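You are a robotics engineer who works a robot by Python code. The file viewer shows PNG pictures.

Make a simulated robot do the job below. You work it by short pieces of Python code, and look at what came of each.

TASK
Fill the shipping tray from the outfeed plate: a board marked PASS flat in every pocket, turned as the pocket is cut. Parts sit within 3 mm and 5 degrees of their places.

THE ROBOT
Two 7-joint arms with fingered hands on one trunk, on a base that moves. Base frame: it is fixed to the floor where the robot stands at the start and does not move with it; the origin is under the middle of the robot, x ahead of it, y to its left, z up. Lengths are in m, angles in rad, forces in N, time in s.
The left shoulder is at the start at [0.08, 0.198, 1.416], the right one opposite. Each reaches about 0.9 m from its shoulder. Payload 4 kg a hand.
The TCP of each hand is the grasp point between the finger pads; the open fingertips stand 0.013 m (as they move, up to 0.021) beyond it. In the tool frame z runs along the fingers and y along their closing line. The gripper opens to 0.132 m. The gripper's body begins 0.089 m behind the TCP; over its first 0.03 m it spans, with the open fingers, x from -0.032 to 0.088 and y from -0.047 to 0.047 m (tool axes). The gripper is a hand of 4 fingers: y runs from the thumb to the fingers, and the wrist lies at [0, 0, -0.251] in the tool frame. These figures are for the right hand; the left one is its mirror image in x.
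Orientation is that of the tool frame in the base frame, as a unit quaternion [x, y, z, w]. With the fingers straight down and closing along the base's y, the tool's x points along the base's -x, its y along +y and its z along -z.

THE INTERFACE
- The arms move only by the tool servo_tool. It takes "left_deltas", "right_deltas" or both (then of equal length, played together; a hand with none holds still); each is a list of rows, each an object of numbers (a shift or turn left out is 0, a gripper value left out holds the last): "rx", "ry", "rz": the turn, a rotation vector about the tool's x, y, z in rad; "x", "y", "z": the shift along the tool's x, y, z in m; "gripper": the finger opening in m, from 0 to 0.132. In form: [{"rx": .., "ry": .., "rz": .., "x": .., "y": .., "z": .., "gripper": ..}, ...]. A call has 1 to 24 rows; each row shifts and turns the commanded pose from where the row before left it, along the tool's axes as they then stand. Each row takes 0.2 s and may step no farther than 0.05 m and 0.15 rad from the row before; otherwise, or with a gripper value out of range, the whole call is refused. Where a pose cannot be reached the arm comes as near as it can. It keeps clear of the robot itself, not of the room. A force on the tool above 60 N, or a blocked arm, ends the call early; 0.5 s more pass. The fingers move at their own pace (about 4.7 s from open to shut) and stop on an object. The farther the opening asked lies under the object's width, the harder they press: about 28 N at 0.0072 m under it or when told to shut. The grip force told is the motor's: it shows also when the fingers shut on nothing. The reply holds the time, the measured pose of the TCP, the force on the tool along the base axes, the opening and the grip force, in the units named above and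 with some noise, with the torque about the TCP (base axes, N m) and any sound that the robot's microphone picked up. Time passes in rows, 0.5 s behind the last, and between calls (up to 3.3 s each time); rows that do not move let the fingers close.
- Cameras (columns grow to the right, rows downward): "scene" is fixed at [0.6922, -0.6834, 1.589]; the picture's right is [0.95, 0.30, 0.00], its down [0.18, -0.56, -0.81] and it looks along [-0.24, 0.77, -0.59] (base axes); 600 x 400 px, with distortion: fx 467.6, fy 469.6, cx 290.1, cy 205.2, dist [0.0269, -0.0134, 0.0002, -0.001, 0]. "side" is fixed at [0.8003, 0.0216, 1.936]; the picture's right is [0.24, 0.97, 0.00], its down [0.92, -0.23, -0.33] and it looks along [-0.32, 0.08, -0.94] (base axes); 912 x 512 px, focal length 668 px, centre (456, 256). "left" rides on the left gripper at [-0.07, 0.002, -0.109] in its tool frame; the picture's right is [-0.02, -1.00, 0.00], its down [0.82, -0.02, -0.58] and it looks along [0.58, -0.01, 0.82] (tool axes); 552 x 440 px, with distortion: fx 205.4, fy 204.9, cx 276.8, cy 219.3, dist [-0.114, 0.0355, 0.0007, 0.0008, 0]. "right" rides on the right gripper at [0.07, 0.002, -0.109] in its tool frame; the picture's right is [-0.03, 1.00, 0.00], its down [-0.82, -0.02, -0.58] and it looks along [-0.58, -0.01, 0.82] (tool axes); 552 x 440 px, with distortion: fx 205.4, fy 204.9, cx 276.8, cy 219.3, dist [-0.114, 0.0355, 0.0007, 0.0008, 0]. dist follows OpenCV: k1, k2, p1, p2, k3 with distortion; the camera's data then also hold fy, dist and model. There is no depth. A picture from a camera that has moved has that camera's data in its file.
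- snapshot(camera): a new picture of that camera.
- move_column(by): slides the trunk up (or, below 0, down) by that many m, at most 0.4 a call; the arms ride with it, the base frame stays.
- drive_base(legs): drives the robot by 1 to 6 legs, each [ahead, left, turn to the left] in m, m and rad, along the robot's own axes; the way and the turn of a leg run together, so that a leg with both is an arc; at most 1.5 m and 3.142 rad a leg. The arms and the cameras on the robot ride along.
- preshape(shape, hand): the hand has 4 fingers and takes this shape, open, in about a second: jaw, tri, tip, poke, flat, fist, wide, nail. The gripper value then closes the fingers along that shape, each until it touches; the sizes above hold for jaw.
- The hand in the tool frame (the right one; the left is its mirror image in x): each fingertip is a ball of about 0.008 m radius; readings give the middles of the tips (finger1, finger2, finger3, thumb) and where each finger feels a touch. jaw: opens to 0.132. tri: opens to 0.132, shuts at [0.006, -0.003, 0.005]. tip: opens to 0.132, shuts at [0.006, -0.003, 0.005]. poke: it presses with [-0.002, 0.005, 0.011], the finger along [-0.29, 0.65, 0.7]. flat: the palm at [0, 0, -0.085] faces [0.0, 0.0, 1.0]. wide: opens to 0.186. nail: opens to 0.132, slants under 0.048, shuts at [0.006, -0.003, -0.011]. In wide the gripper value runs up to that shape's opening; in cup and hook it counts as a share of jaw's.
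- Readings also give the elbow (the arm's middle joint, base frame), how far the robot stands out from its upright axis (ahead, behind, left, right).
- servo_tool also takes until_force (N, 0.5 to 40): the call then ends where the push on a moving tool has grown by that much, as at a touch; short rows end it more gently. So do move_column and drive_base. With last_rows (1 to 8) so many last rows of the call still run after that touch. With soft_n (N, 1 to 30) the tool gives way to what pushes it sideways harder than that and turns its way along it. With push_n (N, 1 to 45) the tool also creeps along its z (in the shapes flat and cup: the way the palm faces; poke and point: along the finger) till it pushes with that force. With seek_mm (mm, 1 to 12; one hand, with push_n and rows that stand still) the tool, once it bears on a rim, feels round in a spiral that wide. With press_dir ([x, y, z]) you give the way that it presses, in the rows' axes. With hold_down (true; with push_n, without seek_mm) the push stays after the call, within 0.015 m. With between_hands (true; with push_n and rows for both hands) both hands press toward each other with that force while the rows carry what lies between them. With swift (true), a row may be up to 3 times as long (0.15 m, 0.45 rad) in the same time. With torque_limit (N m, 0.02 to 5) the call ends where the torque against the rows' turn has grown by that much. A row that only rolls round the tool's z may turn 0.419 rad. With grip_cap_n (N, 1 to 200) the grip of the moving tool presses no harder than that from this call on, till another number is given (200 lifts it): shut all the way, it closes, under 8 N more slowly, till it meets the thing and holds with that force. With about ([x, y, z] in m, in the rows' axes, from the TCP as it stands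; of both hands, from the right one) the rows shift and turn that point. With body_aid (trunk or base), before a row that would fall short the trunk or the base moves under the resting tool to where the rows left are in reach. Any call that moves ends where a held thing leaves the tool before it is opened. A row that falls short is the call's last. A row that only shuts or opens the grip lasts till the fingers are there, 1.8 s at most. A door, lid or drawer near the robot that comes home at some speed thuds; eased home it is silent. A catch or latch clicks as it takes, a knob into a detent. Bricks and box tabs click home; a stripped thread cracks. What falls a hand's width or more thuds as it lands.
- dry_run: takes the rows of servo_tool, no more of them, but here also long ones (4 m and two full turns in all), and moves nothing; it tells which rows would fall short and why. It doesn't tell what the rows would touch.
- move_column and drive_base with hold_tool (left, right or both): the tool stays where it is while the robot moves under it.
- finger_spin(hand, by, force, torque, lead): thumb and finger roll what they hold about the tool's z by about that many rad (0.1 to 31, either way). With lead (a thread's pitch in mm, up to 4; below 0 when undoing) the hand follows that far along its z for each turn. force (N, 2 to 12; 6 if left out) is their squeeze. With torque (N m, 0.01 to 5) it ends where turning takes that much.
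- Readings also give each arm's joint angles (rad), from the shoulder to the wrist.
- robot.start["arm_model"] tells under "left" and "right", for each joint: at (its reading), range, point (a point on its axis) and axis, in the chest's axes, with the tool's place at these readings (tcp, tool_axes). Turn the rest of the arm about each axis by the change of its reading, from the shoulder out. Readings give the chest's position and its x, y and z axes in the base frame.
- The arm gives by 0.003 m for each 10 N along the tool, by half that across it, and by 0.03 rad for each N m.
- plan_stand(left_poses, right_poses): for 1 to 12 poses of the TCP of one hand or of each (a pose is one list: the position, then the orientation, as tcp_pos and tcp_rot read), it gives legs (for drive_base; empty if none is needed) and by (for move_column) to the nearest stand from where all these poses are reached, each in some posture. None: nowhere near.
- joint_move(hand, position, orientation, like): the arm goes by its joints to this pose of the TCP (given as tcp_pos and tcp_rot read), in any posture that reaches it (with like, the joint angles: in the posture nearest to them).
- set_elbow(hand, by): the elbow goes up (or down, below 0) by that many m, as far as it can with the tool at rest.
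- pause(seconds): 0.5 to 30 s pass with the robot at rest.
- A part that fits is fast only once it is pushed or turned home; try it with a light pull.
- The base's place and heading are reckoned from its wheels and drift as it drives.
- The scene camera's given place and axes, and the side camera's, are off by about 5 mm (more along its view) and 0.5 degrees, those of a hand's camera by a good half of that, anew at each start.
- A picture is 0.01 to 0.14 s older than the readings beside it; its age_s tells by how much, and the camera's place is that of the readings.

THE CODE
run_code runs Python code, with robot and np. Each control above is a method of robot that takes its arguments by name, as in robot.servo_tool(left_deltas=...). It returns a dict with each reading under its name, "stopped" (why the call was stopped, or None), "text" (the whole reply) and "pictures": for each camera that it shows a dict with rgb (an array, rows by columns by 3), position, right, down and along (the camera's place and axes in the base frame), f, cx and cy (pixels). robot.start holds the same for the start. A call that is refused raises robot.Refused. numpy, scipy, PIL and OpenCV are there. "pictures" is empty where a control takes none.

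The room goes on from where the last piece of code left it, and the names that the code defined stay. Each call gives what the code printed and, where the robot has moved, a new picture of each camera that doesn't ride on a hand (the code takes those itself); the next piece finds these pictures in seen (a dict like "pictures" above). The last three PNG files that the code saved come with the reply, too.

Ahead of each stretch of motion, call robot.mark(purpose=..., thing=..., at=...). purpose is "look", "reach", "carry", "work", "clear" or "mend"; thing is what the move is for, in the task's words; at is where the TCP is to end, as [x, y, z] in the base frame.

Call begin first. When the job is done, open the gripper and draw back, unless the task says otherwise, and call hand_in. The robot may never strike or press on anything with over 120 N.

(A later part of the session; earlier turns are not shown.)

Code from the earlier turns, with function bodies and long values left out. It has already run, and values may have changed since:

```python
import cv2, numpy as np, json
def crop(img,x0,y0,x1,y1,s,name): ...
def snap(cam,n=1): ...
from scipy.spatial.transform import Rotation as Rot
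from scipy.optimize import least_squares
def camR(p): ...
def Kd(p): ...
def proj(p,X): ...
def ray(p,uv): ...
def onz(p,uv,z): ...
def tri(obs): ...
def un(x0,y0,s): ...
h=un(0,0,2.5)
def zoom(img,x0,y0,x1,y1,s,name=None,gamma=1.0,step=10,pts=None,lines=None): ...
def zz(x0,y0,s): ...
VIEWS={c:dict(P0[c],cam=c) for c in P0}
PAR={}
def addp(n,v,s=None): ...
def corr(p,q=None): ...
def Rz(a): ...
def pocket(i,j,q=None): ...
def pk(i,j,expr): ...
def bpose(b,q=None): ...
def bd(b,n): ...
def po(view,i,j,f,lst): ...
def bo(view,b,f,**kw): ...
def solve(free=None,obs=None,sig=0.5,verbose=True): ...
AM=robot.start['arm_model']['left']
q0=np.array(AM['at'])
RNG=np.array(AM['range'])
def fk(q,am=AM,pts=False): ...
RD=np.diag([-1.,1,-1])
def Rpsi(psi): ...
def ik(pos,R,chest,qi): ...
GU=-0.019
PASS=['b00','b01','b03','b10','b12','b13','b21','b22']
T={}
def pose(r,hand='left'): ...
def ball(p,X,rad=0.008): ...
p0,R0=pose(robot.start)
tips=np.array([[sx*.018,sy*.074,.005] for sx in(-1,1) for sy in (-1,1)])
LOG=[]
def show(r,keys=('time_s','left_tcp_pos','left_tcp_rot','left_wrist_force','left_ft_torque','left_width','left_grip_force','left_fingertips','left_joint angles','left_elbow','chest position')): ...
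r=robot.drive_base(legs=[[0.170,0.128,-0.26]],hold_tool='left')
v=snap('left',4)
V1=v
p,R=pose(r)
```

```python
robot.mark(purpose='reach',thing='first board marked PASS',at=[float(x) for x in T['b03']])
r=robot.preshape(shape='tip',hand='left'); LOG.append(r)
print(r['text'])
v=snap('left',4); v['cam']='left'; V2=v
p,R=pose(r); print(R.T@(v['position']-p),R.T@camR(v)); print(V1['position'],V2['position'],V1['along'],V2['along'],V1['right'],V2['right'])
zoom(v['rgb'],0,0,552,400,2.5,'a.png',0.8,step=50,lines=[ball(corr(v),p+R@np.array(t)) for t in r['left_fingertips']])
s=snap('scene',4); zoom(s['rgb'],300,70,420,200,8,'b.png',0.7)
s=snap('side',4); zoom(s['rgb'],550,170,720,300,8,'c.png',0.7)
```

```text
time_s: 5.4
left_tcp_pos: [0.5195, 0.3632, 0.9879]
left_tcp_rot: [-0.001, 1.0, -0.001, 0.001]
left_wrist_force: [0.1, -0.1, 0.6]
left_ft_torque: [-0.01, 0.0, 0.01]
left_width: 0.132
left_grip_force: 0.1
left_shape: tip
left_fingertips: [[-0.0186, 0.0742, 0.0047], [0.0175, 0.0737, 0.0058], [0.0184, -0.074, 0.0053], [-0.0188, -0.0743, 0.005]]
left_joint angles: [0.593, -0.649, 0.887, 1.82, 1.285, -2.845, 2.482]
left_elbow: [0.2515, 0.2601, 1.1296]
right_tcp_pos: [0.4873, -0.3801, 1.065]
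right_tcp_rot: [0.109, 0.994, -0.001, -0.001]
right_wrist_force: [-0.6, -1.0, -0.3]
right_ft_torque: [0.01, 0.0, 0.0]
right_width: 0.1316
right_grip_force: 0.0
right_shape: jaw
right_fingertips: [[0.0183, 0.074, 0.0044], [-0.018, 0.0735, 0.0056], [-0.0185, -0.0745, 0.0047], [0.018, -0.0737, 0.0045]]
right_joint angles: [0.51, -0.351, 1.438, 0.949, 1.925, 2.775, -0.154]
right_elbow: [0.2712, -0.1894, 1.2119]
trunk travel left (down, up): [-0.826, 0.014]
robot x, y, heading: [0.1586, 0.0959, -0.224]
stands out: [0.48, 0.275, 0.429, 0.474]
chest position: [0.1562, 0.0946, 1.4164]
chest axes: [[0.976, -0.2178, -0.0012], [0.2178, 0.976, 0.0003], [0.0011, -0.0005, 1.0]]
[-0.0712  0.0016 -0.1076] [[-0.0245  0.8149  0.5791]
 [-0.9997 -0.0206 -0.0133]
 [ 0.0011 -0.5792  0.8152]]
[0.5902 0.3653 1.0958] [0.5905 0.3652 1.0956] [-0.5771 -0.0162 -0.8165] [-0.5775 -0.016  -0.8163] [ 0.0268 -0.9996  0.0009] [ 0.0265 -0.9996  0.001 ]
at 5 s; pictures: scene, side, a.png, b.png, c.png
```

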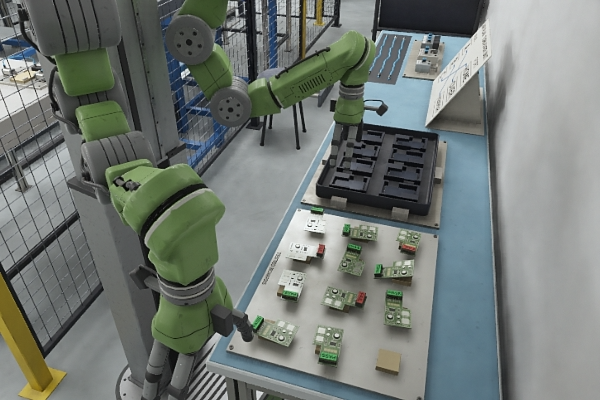

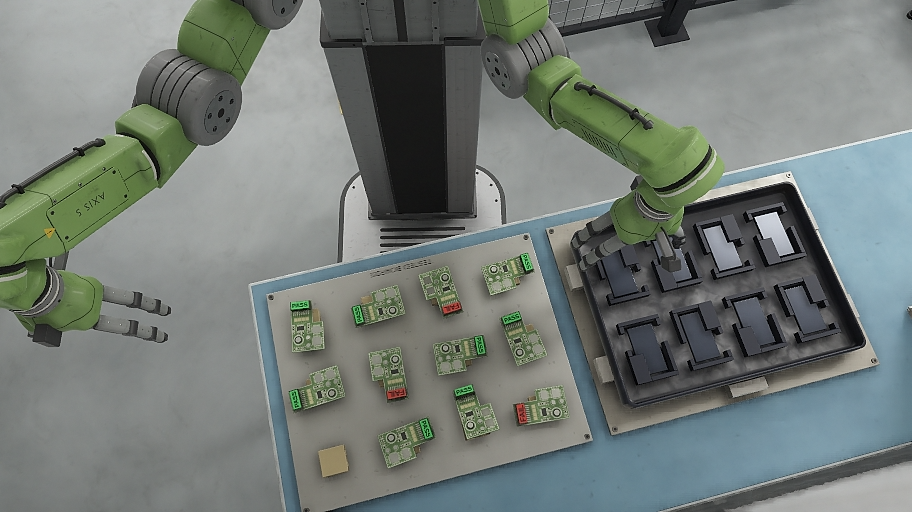

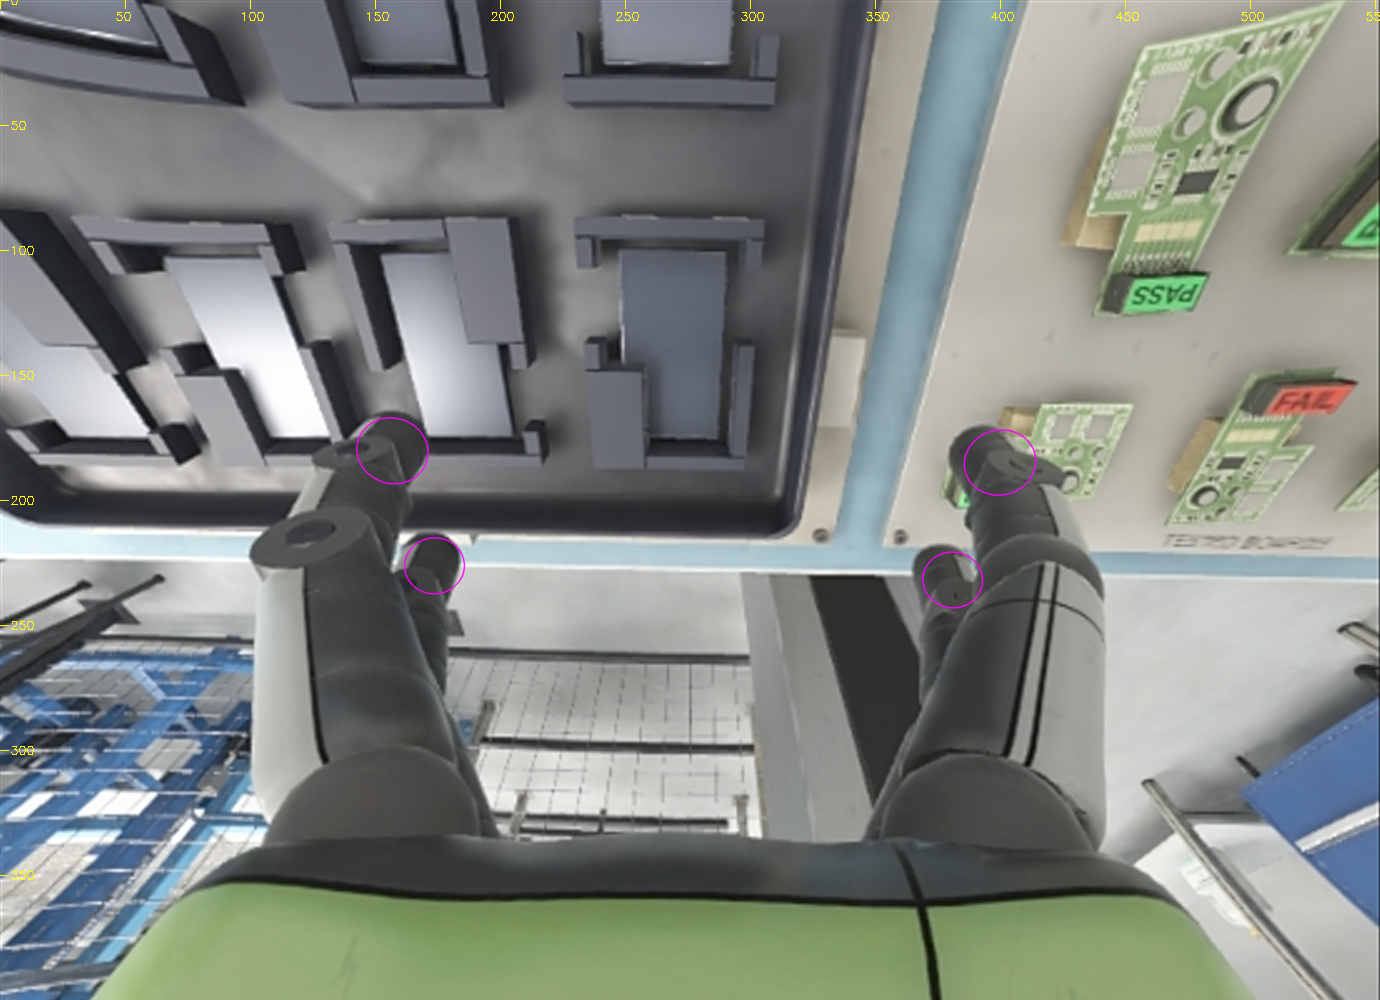

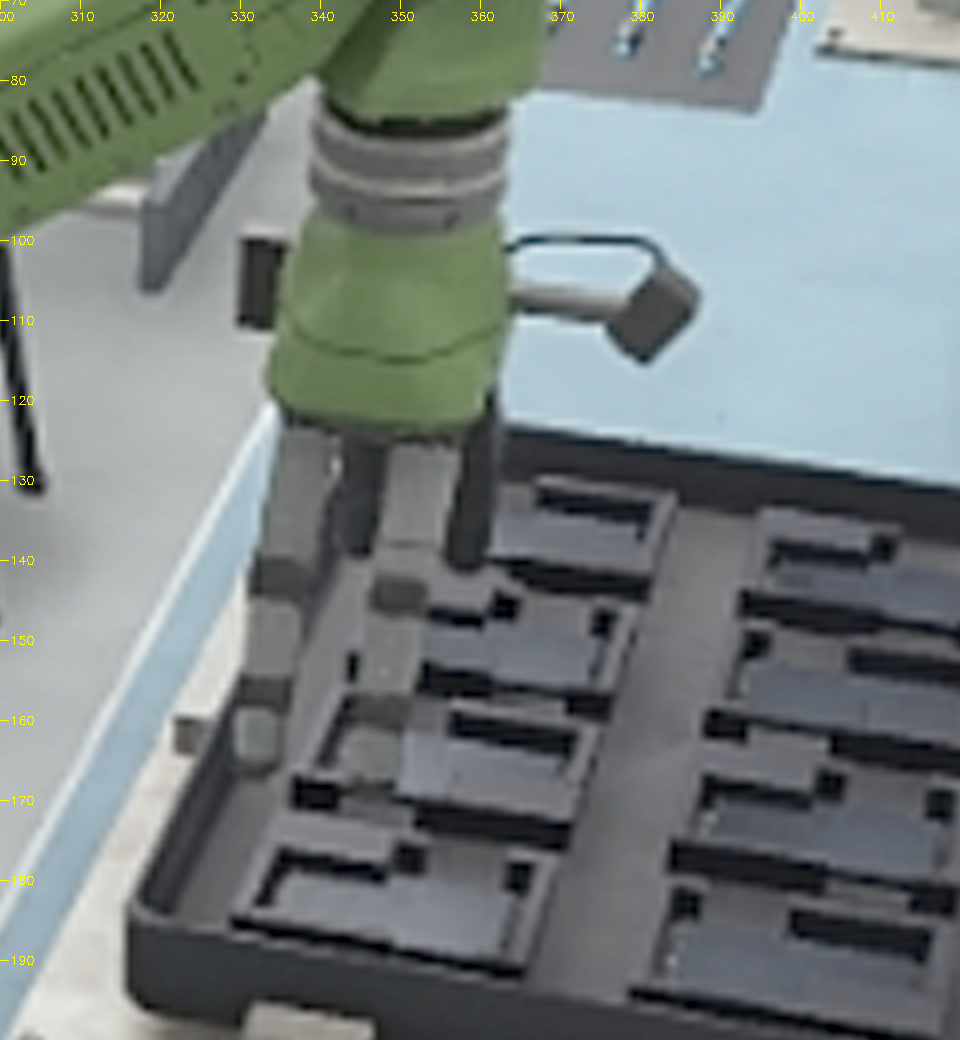

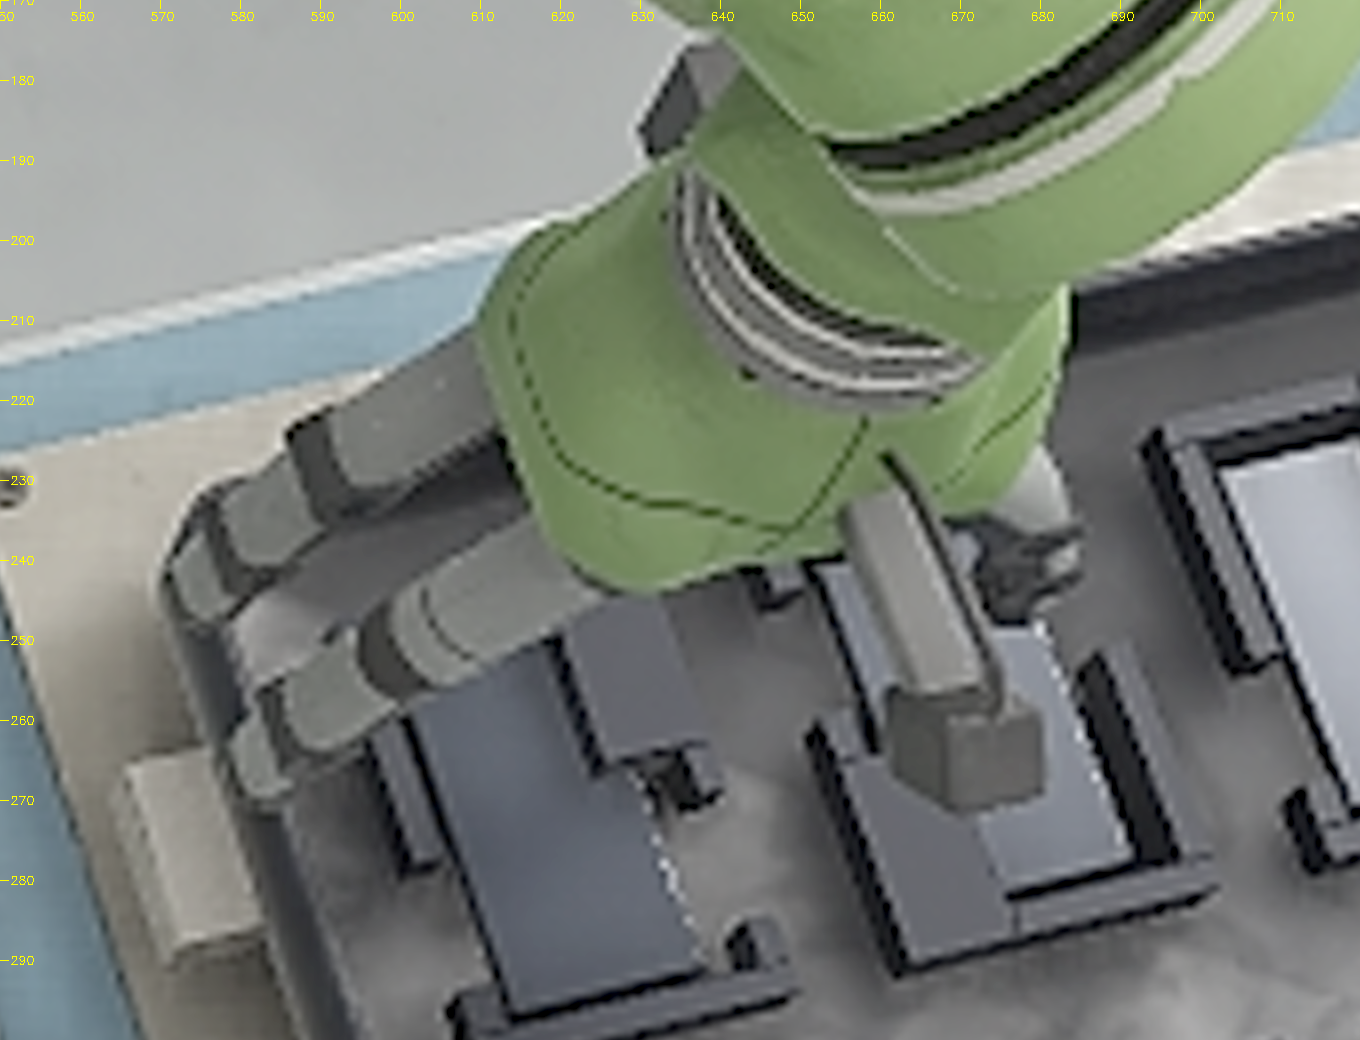

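```python
CH=np.array(r['chest position']); CA=np.array(r['chest axes']).T
def Rt(psi,th): return Rz(psi)@Rot.from_euler('y',-th).as_matrix()@RD   # fingers point toward psi, camera on top
print(Rt(0,0.56))
def ikw(pos,R,qi,dz=0):
    return ik(CA.T@(pos-CH-[0,0,dz]),CA.T@R,np.zeros(3),qi)
qc=np.array(r['left_joint angles'])
PIN=np.array([0.018,0,0.005]); TH=np.radians(32)
def test(k,psi,th=TH,qi=None):
    R=Rt(np.radians(psi),th); pos=T[k]*[1,1,0]+[0,0,.872]-R@PIN
    q=qc.copy() if qi is None else qi
    ps=np.array(r['left_tcp_pos']); emax=0
    for s in np.linspace(0,1,9)[1:]:
        q,e=ikw(ps+(pos-ps)*s,Rt(np.radians(psi)*s,th*s),q); emax=max(e,emax)
    P=fk(q,pts=True)@CA.T+CH
    print(k,psi,q.round(2),round(e,3),round(emax,3),'elbow',P[3].round(2),'w',np.linalg.norm(P[5]-P[1]).round(3))
def ik(pos,R,chest,qi):
    def res(q):
        p,Rq=fk(q); return np.r_[(p+chest-pos)*10,Rot.from_matrix(R.T@Rq).as_rotvec(),0.002*(q-qi)]
    lo=np.r_[RNG[:6,0],-20];hi=np.r_[RNG[:6,1],20]
    s=least_squares(res,np.clip(qi,lo+1e-3,hi-1e-3),bounds=(lo,hi),max_nfev=40)
    return s.x,np.linalg.norm(s.fun[:6])
for k,psi in [('b13',5),('b00',-8),('b22',2),('b01',-88),('b10',-86),('b03',-87),('b12',-94),('b21',-84),('b03',93),('b12',86),('b21',96),('b13',-175),('b00',-188)]: test(k,psi)
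test('b22',2,TH+0.36); test('b22',-178,TH-0.36)
for i in range(2):
    for j in range(4): test(f'p{i}{j}',0)
for k in ['p00','p01','p02','p03','p10']: test(k,-180)
```

```text
[[-0.8473  0.      0.5312]
 [ 0.      1.      0.    ]
 [-0.5312  0.     -0.8473]]
b13 5 [-0.17 -0.42  0.25  1.89  0.15 -1.44  2.5 ] 0.0 0.0 elbow [0.22 0.29 1.09] w 0.401
b00 -8 [-1.06  0.12  0.26  1.27  0.01 -1.71  3.24] 0.0 0.0 elbow [0.31 0.16 1.11] w 0.53
b22 2 [-0.33 -0.04  0.25  1.5   0.12 -1.48  2.61] 0.0 0.0 elbow [0.33 0.24 1.09] w 0.489
b01 -88 [-0.44 -0.31  0.18  1.86  0.92 -1.64  1.17] 0.0 0.0 elbow [0.25 0.29 1.09] w 0.417
b10 -86 [-0.51  0.19  0.14  1.34  0.84 -1.51  1.2 ] 0.0 0.0 elbow [0.36 0.19 1.1 ] w 0.533
b03 -87 [ 0.33 -0.47  0.17  2.    1.29 -2.12  0.74] 0.0 0.0 elbow [0.18 0.26 1.1 ] w 0.384
b12 -94 [-0.03 -0.07  0.19  1.61  1.19 -1.96  0.88] 0.0 0.0 elbow [0.32 0.26 1.09] w 0.473
b21 -84 [-0.21  0.38  0.08  1.13  0.95 -1.57  0.94] 0.0 0.0 elbow [0.43 0.2  1.13] w 0.573
b03 93 [-0.54 -0.52  0.86  1.26  0.71 -2.66  4.98] 0.0 0.0 elbow [0.28 0.27 1.12] w 0.447
b12 86 [-0.58  0.15  0.51  0.89  0.53 -2.47  4.76] 0.0 0.0 elbow [0.38 0.16 1.14] w 0.56
b21 96 [-0.54  1.1  -0.21  0.33  0.19 -1.73  4.59] 0.236 0.236 elbow [0.49 0.06 1.26] w 0.647
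b13 -175 [ 0.06  0.18  0.55  0.79  1.44 -2.86  0.  ] 0.0 0.0 elbow [0.44 0.24 1.15] w 0.569
b00 -188 [-0.66  1.06 -0.21  0.33  1.   -1.94 -0.27] 0.02 0.02 elbow [0.46 0.04 1.25] w 0.647
b22 2 [-0.45 -0.14  0.13  1.57 -0.42 -1.07  2.82] 0.0 0.0 elbow [0.28 0.27 1.08] w 0.489
b22 -178 [-0.16  0.55 -0.06  1.14  0.92 -2.29 -0.31] 0.0 0.0 elbow [0.46 0.2  1.14] w 0.584
p00 0 [ 0.78 -0.55  0.17  2.05  0.71 -1.42  1.38] 0.0 0.0 elbow [0.18 0.21 1.1 ] w 0.37
p01 0 [ 1.22 -0.44  0.18  1.96  0.98 -1.68  1.07] 0.0 0.0 elbow [0.23 0.2  1.09] w 0.392
p02 0 [ 1.28 -0.14  0.19  1.69  1.02 -1.75  1.06] 0.0 0.0 elbow [0.28 0.29 1.08] w 0.456
p03 0 [ 1.48  0.09  0.15  1.46  1.11 -1.84  0.92] 0.0 0.0 elbow [0.3  0.36 1.09] w 0.509
p10 0 [ 0.59 -0.31  0.21  1.83  0.62 -1.44  1.59] 0.0 0.0 elbow [0.25 0.26 1.09] w 0.421
p11 0 [ 0.8  -0.07  0.2   1.6   0.74 -1.5   1.4 ] 0.0 0.0 elbow [0.31 0.3  1.09] w 0.475
p12 0 [ 1.06  0.04  0.17  1.5   0.89 -1.59  1.19] 0.0 0.0 elbow [0.33 0.33 1.09] w 0.499
p13 0 [ 1.13  0.4   0.07  1.12  0.89 -1.49  1.03] 0.0 0.0 elbow [0.38 0.41 1.13] w 0.575
p00 -180 [ 0.46 -0.16  0.9   0.79  1.15 -2.86 -0.55] 0.0 0.0 elbow [0.38 0.3  1.15] w 0.523
p01 -180 [ 0.71 -0.12  0.74  0.95  1.01 -2.86 -0.83] 0.0 0.0 elbow [0.37 0.32 1.13] w 0.521
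p02 -180 [ 0.84  0.4   0.2   0.94  0.76 -2.64 -1.16] 0.0 0.0 elbow [0.43 0.38 1.14] w 0.587
p03 -180 [ 1.02  0.6   0.04  0.82  0.47 -2.36 -1.53] 0.0 0.0 elbow [0.43 0.43 1.17] w 0.613
p10 -180 [ 0.42  0.45  0.23  0.81  1.11 -2.79 -0.57] 0.0 0.0 elbow [0.48 0.31 1.16] w 0.6
at 5 s; pictures: none, as the robot has not moved
```

```python
def rows_from(p,R,poses,grip=None):
    rows=[]
    for k,(p2,R2) in enumerate(poses):
        d=R.T@(p2-p); w=Rot.from_matrix(R.T@R2).as_rotvec()
        row=dict(x=float(d[0]),y=float(d[1]),z=float(d[2]),rx=float(w[0]),ry=float(w[1]),rz=float(w[2]))
        g=grip[k] if isinstance(grip,(list,np.ndarray)) else grip
        if g is not None: row['gripper']=float(g)
        rows.append(row); p,R=p2,R2
    return rows
def prof(n,ramp=2):
    w=np.minimum(1,np.minimum(np.arange(1,n+1),np.arange(n,0,-1))/(ramp+0.5)); return np.cumsum(w)/w.sum()
def psith(R):
    y=R[:,1]; psi=np.arctan2(-y[0],y[1]); z=Rz(-psi)@R[:,2]; return psi,np.arctan2(z[0],-z[2])
def last(): return LOG[-1]
def go(rows,**kw):
    r=robot.servo_tool(left_deltas=rows,**kw); r.pop('pictures',None); LOG.append(r); return r
p,R=pose(last())
psi1=PAR['b03a']-np.pi
c,Rb=bpose('b03'); goal=c+Rb@[-0.022,0,0.055]
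a=p+R@PIN; ps0,th0=psith(R); dR=Rot.from_matrix(Rt(ps0,th0).T@R).as_rotvec()
poses=[]
for s in prof(14):
    Rk=Rt(ps0+(psi1-ps0)*s,th0+(TH-th0)*s)@Rot.from_rotvec(dR*(1-s)).as_matrix()
    x=a+(goal-a)*s; x[2]=a[2]+(goal[2]-a[2])*s**2
    poses.append((x-Rk@PIN,Rk))
rows=rows_from(p,R,poses,0.066)
d=robot.dry_run(left_deltas=rows); print(d['text'])
```

```text
every row is in reach
left fingertips at the last pose, as now bent (base frame): [[0.57, 0.146, 0.944], [0.568, 0.176, 0.925], [0.421, 0.168, 0.925], [0.422, 0.138, 0.944]]
at 5 s; pictures: scene, side
```

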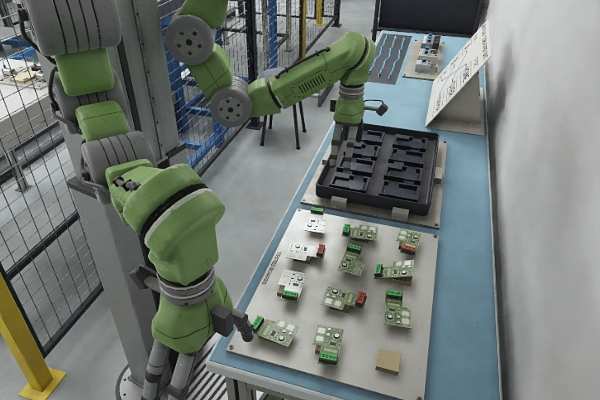

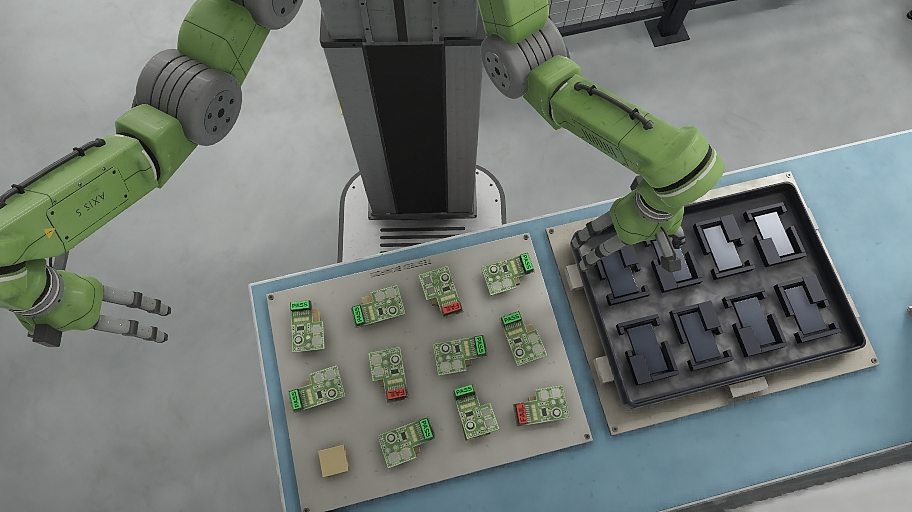

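```python
r=go(rows); show(r); print('goal',poses[-1][0],Rot.from_matrix(poses[-1][1]).as_quat())
def hv(n=4):
    v=snap('left',n); v['cam']='left'; v['r']=last(); return v
V3=v=hv(); p,R=pose(r); print(R.T@(v['position']-p),R.T@camR(v))
zoom(v['rgb'],0,0,552,440,2.5,'a.png',0.8,step=50,lines=[ball(corr(v),p+R@np.array(t)) for t in r['left_fingertips']])
s=snap('scene',4); zoom(s['rgb'],260,110,400,260,8,'b.png',0.7)
```

```text
stopped stopped in row 5 (left hand): the arm was blocked (arm near the robot's body); the commanded pose is now the measured one | time_s: 6.6 | tcp_pos: [0.5179, 0.3293, 0.9862] | tcp_rot: [0.121, 0.992, -0.004, 0.042] | wrist_force: [-0.1, -1.0, 0.1] | ft_torque: [-0.03, -0.02, -0.01] | width: 0.0789 | grip_force: 0.5 | fingertips: [[-0.0172, 0.0434, 0.0054], [0.0181, 0.0432, 0.0049], [0.0178, -0.0422, 0.0048], [-0.0182, -0.0489, 0.0058]] | joint angles: [0.504, -0.717, 0.808, 1.972, 1.134, -2.63, 2.152] | elbow: [0.2197, 0.2518, 1.1262] | chest position: [0.1583, 0.0943, 1.4143]
goal [0.4957 0.1586 0.9393] [ 0.6611  0.6978 -0.1896  0.2001]
[-0.0698  0.0018 -0.1084] [[-0.0248  0.8171  0.5759]
 [-0.9997 -0.0205 -0.014 ]
 [ 0.0004 -0.5761  0.8174]]
at 7 s; pictures: scene, side, a.png, b.png
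```

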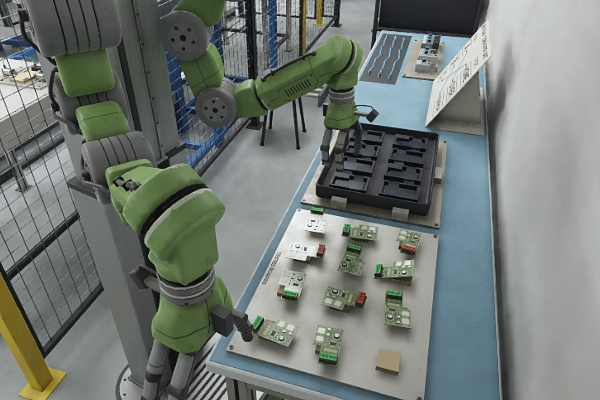

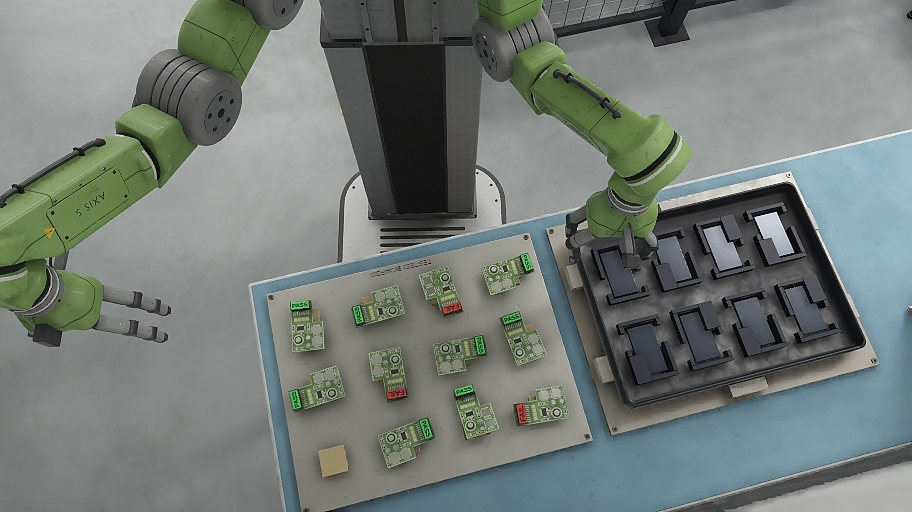

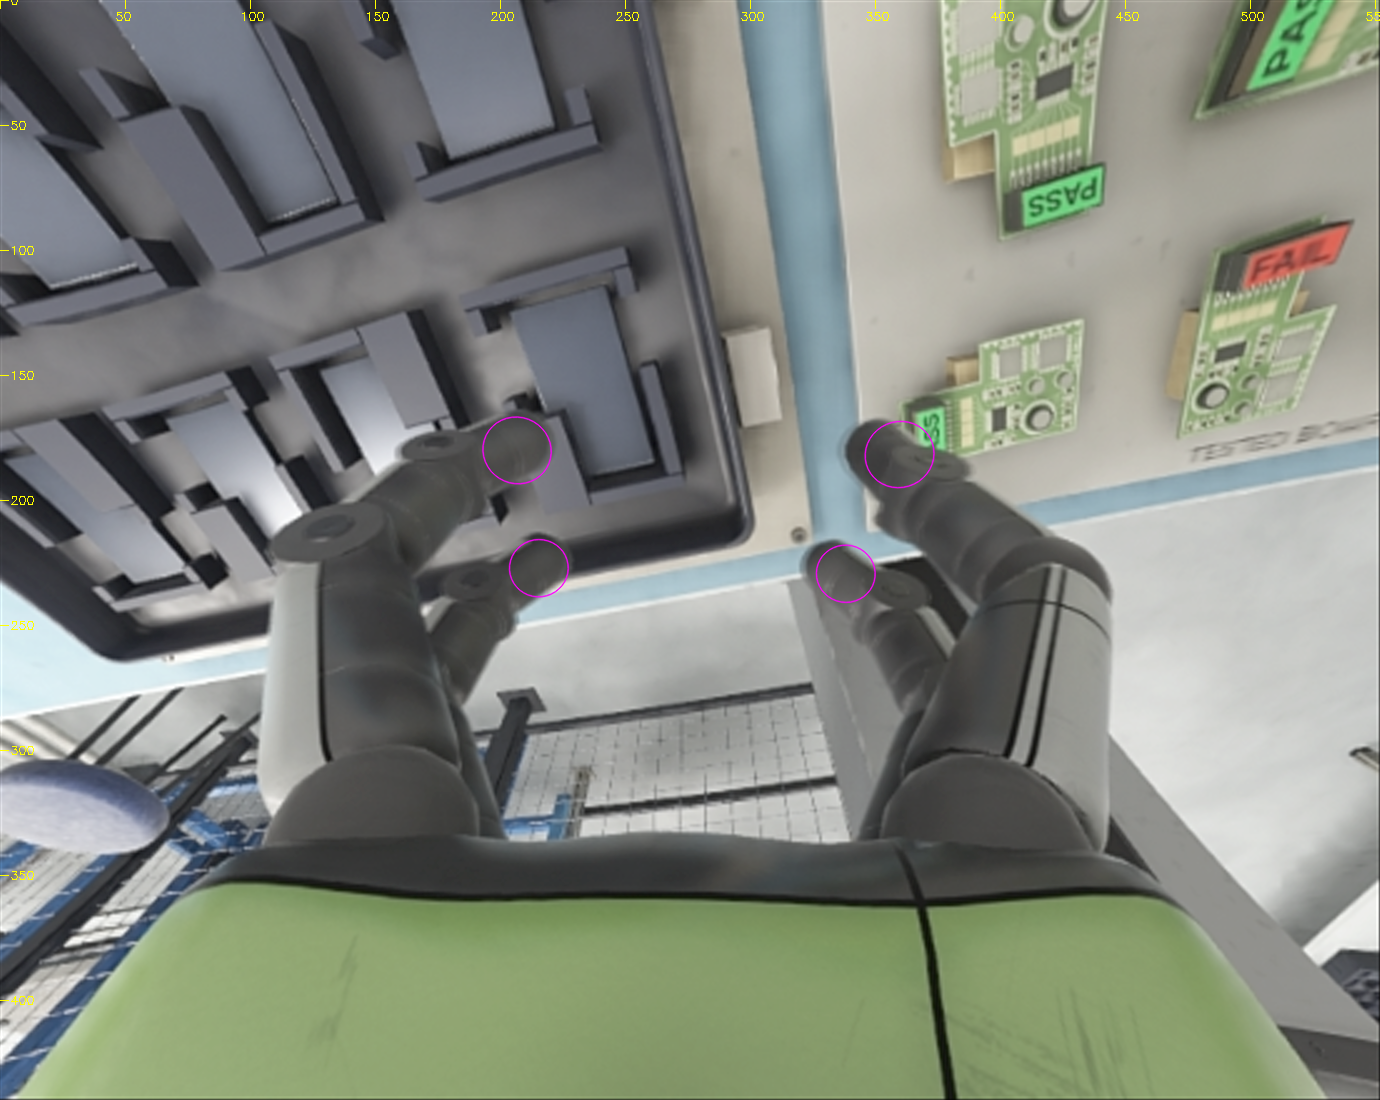

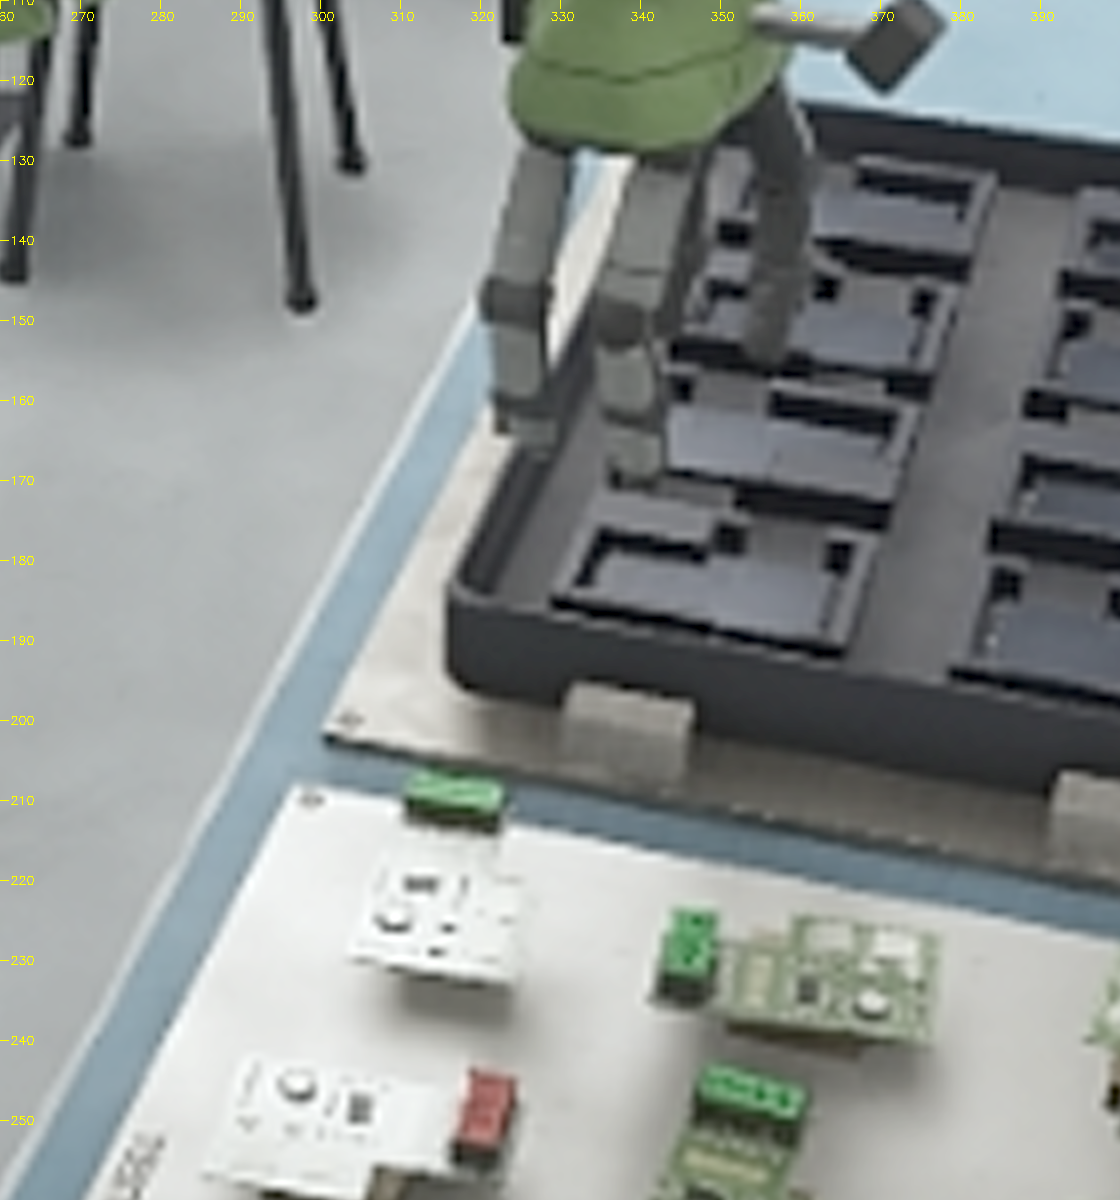

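```python
def onplane(p,uv,P,n):
    r_=ray(p,uv); t=((P-p['position'])@n)/(r_@n); return p['position']+r_*t[:,None]
for v,rr,uvs in [(V2,LOG[1],[h(349,449),h(315,531)]),(V3,LOG[2],[h(431,442),h(333,526)])]:
    p,R=pose(rr)
    for uv,x in zip(uvs,[-.027,-.029]):
        print(R.T@(onplane(corr(v),uv,p+R@[x,0,0],R[:,0])[0]-p))
s=snap('side',6); s['cam']='side'; S3=s
zoom(s['rgb'],555,190,725,330,8,'a.png',0.6)
zoom(V3['rgb'],150,0,350,230,6,'b.png',0.6)
zoom(V3['rgb'],0,0,200,270,5,'c.png',0.6)
```

```text
[-0.027   0.0729 -0.0122]
[-0.029   0.0579 -0.0459]
[-0.027   0.0551 -0.0118]
[-0.029   0.0544 -0.0469]
at 7 s; pictures: a.png, b.png, c.png
```

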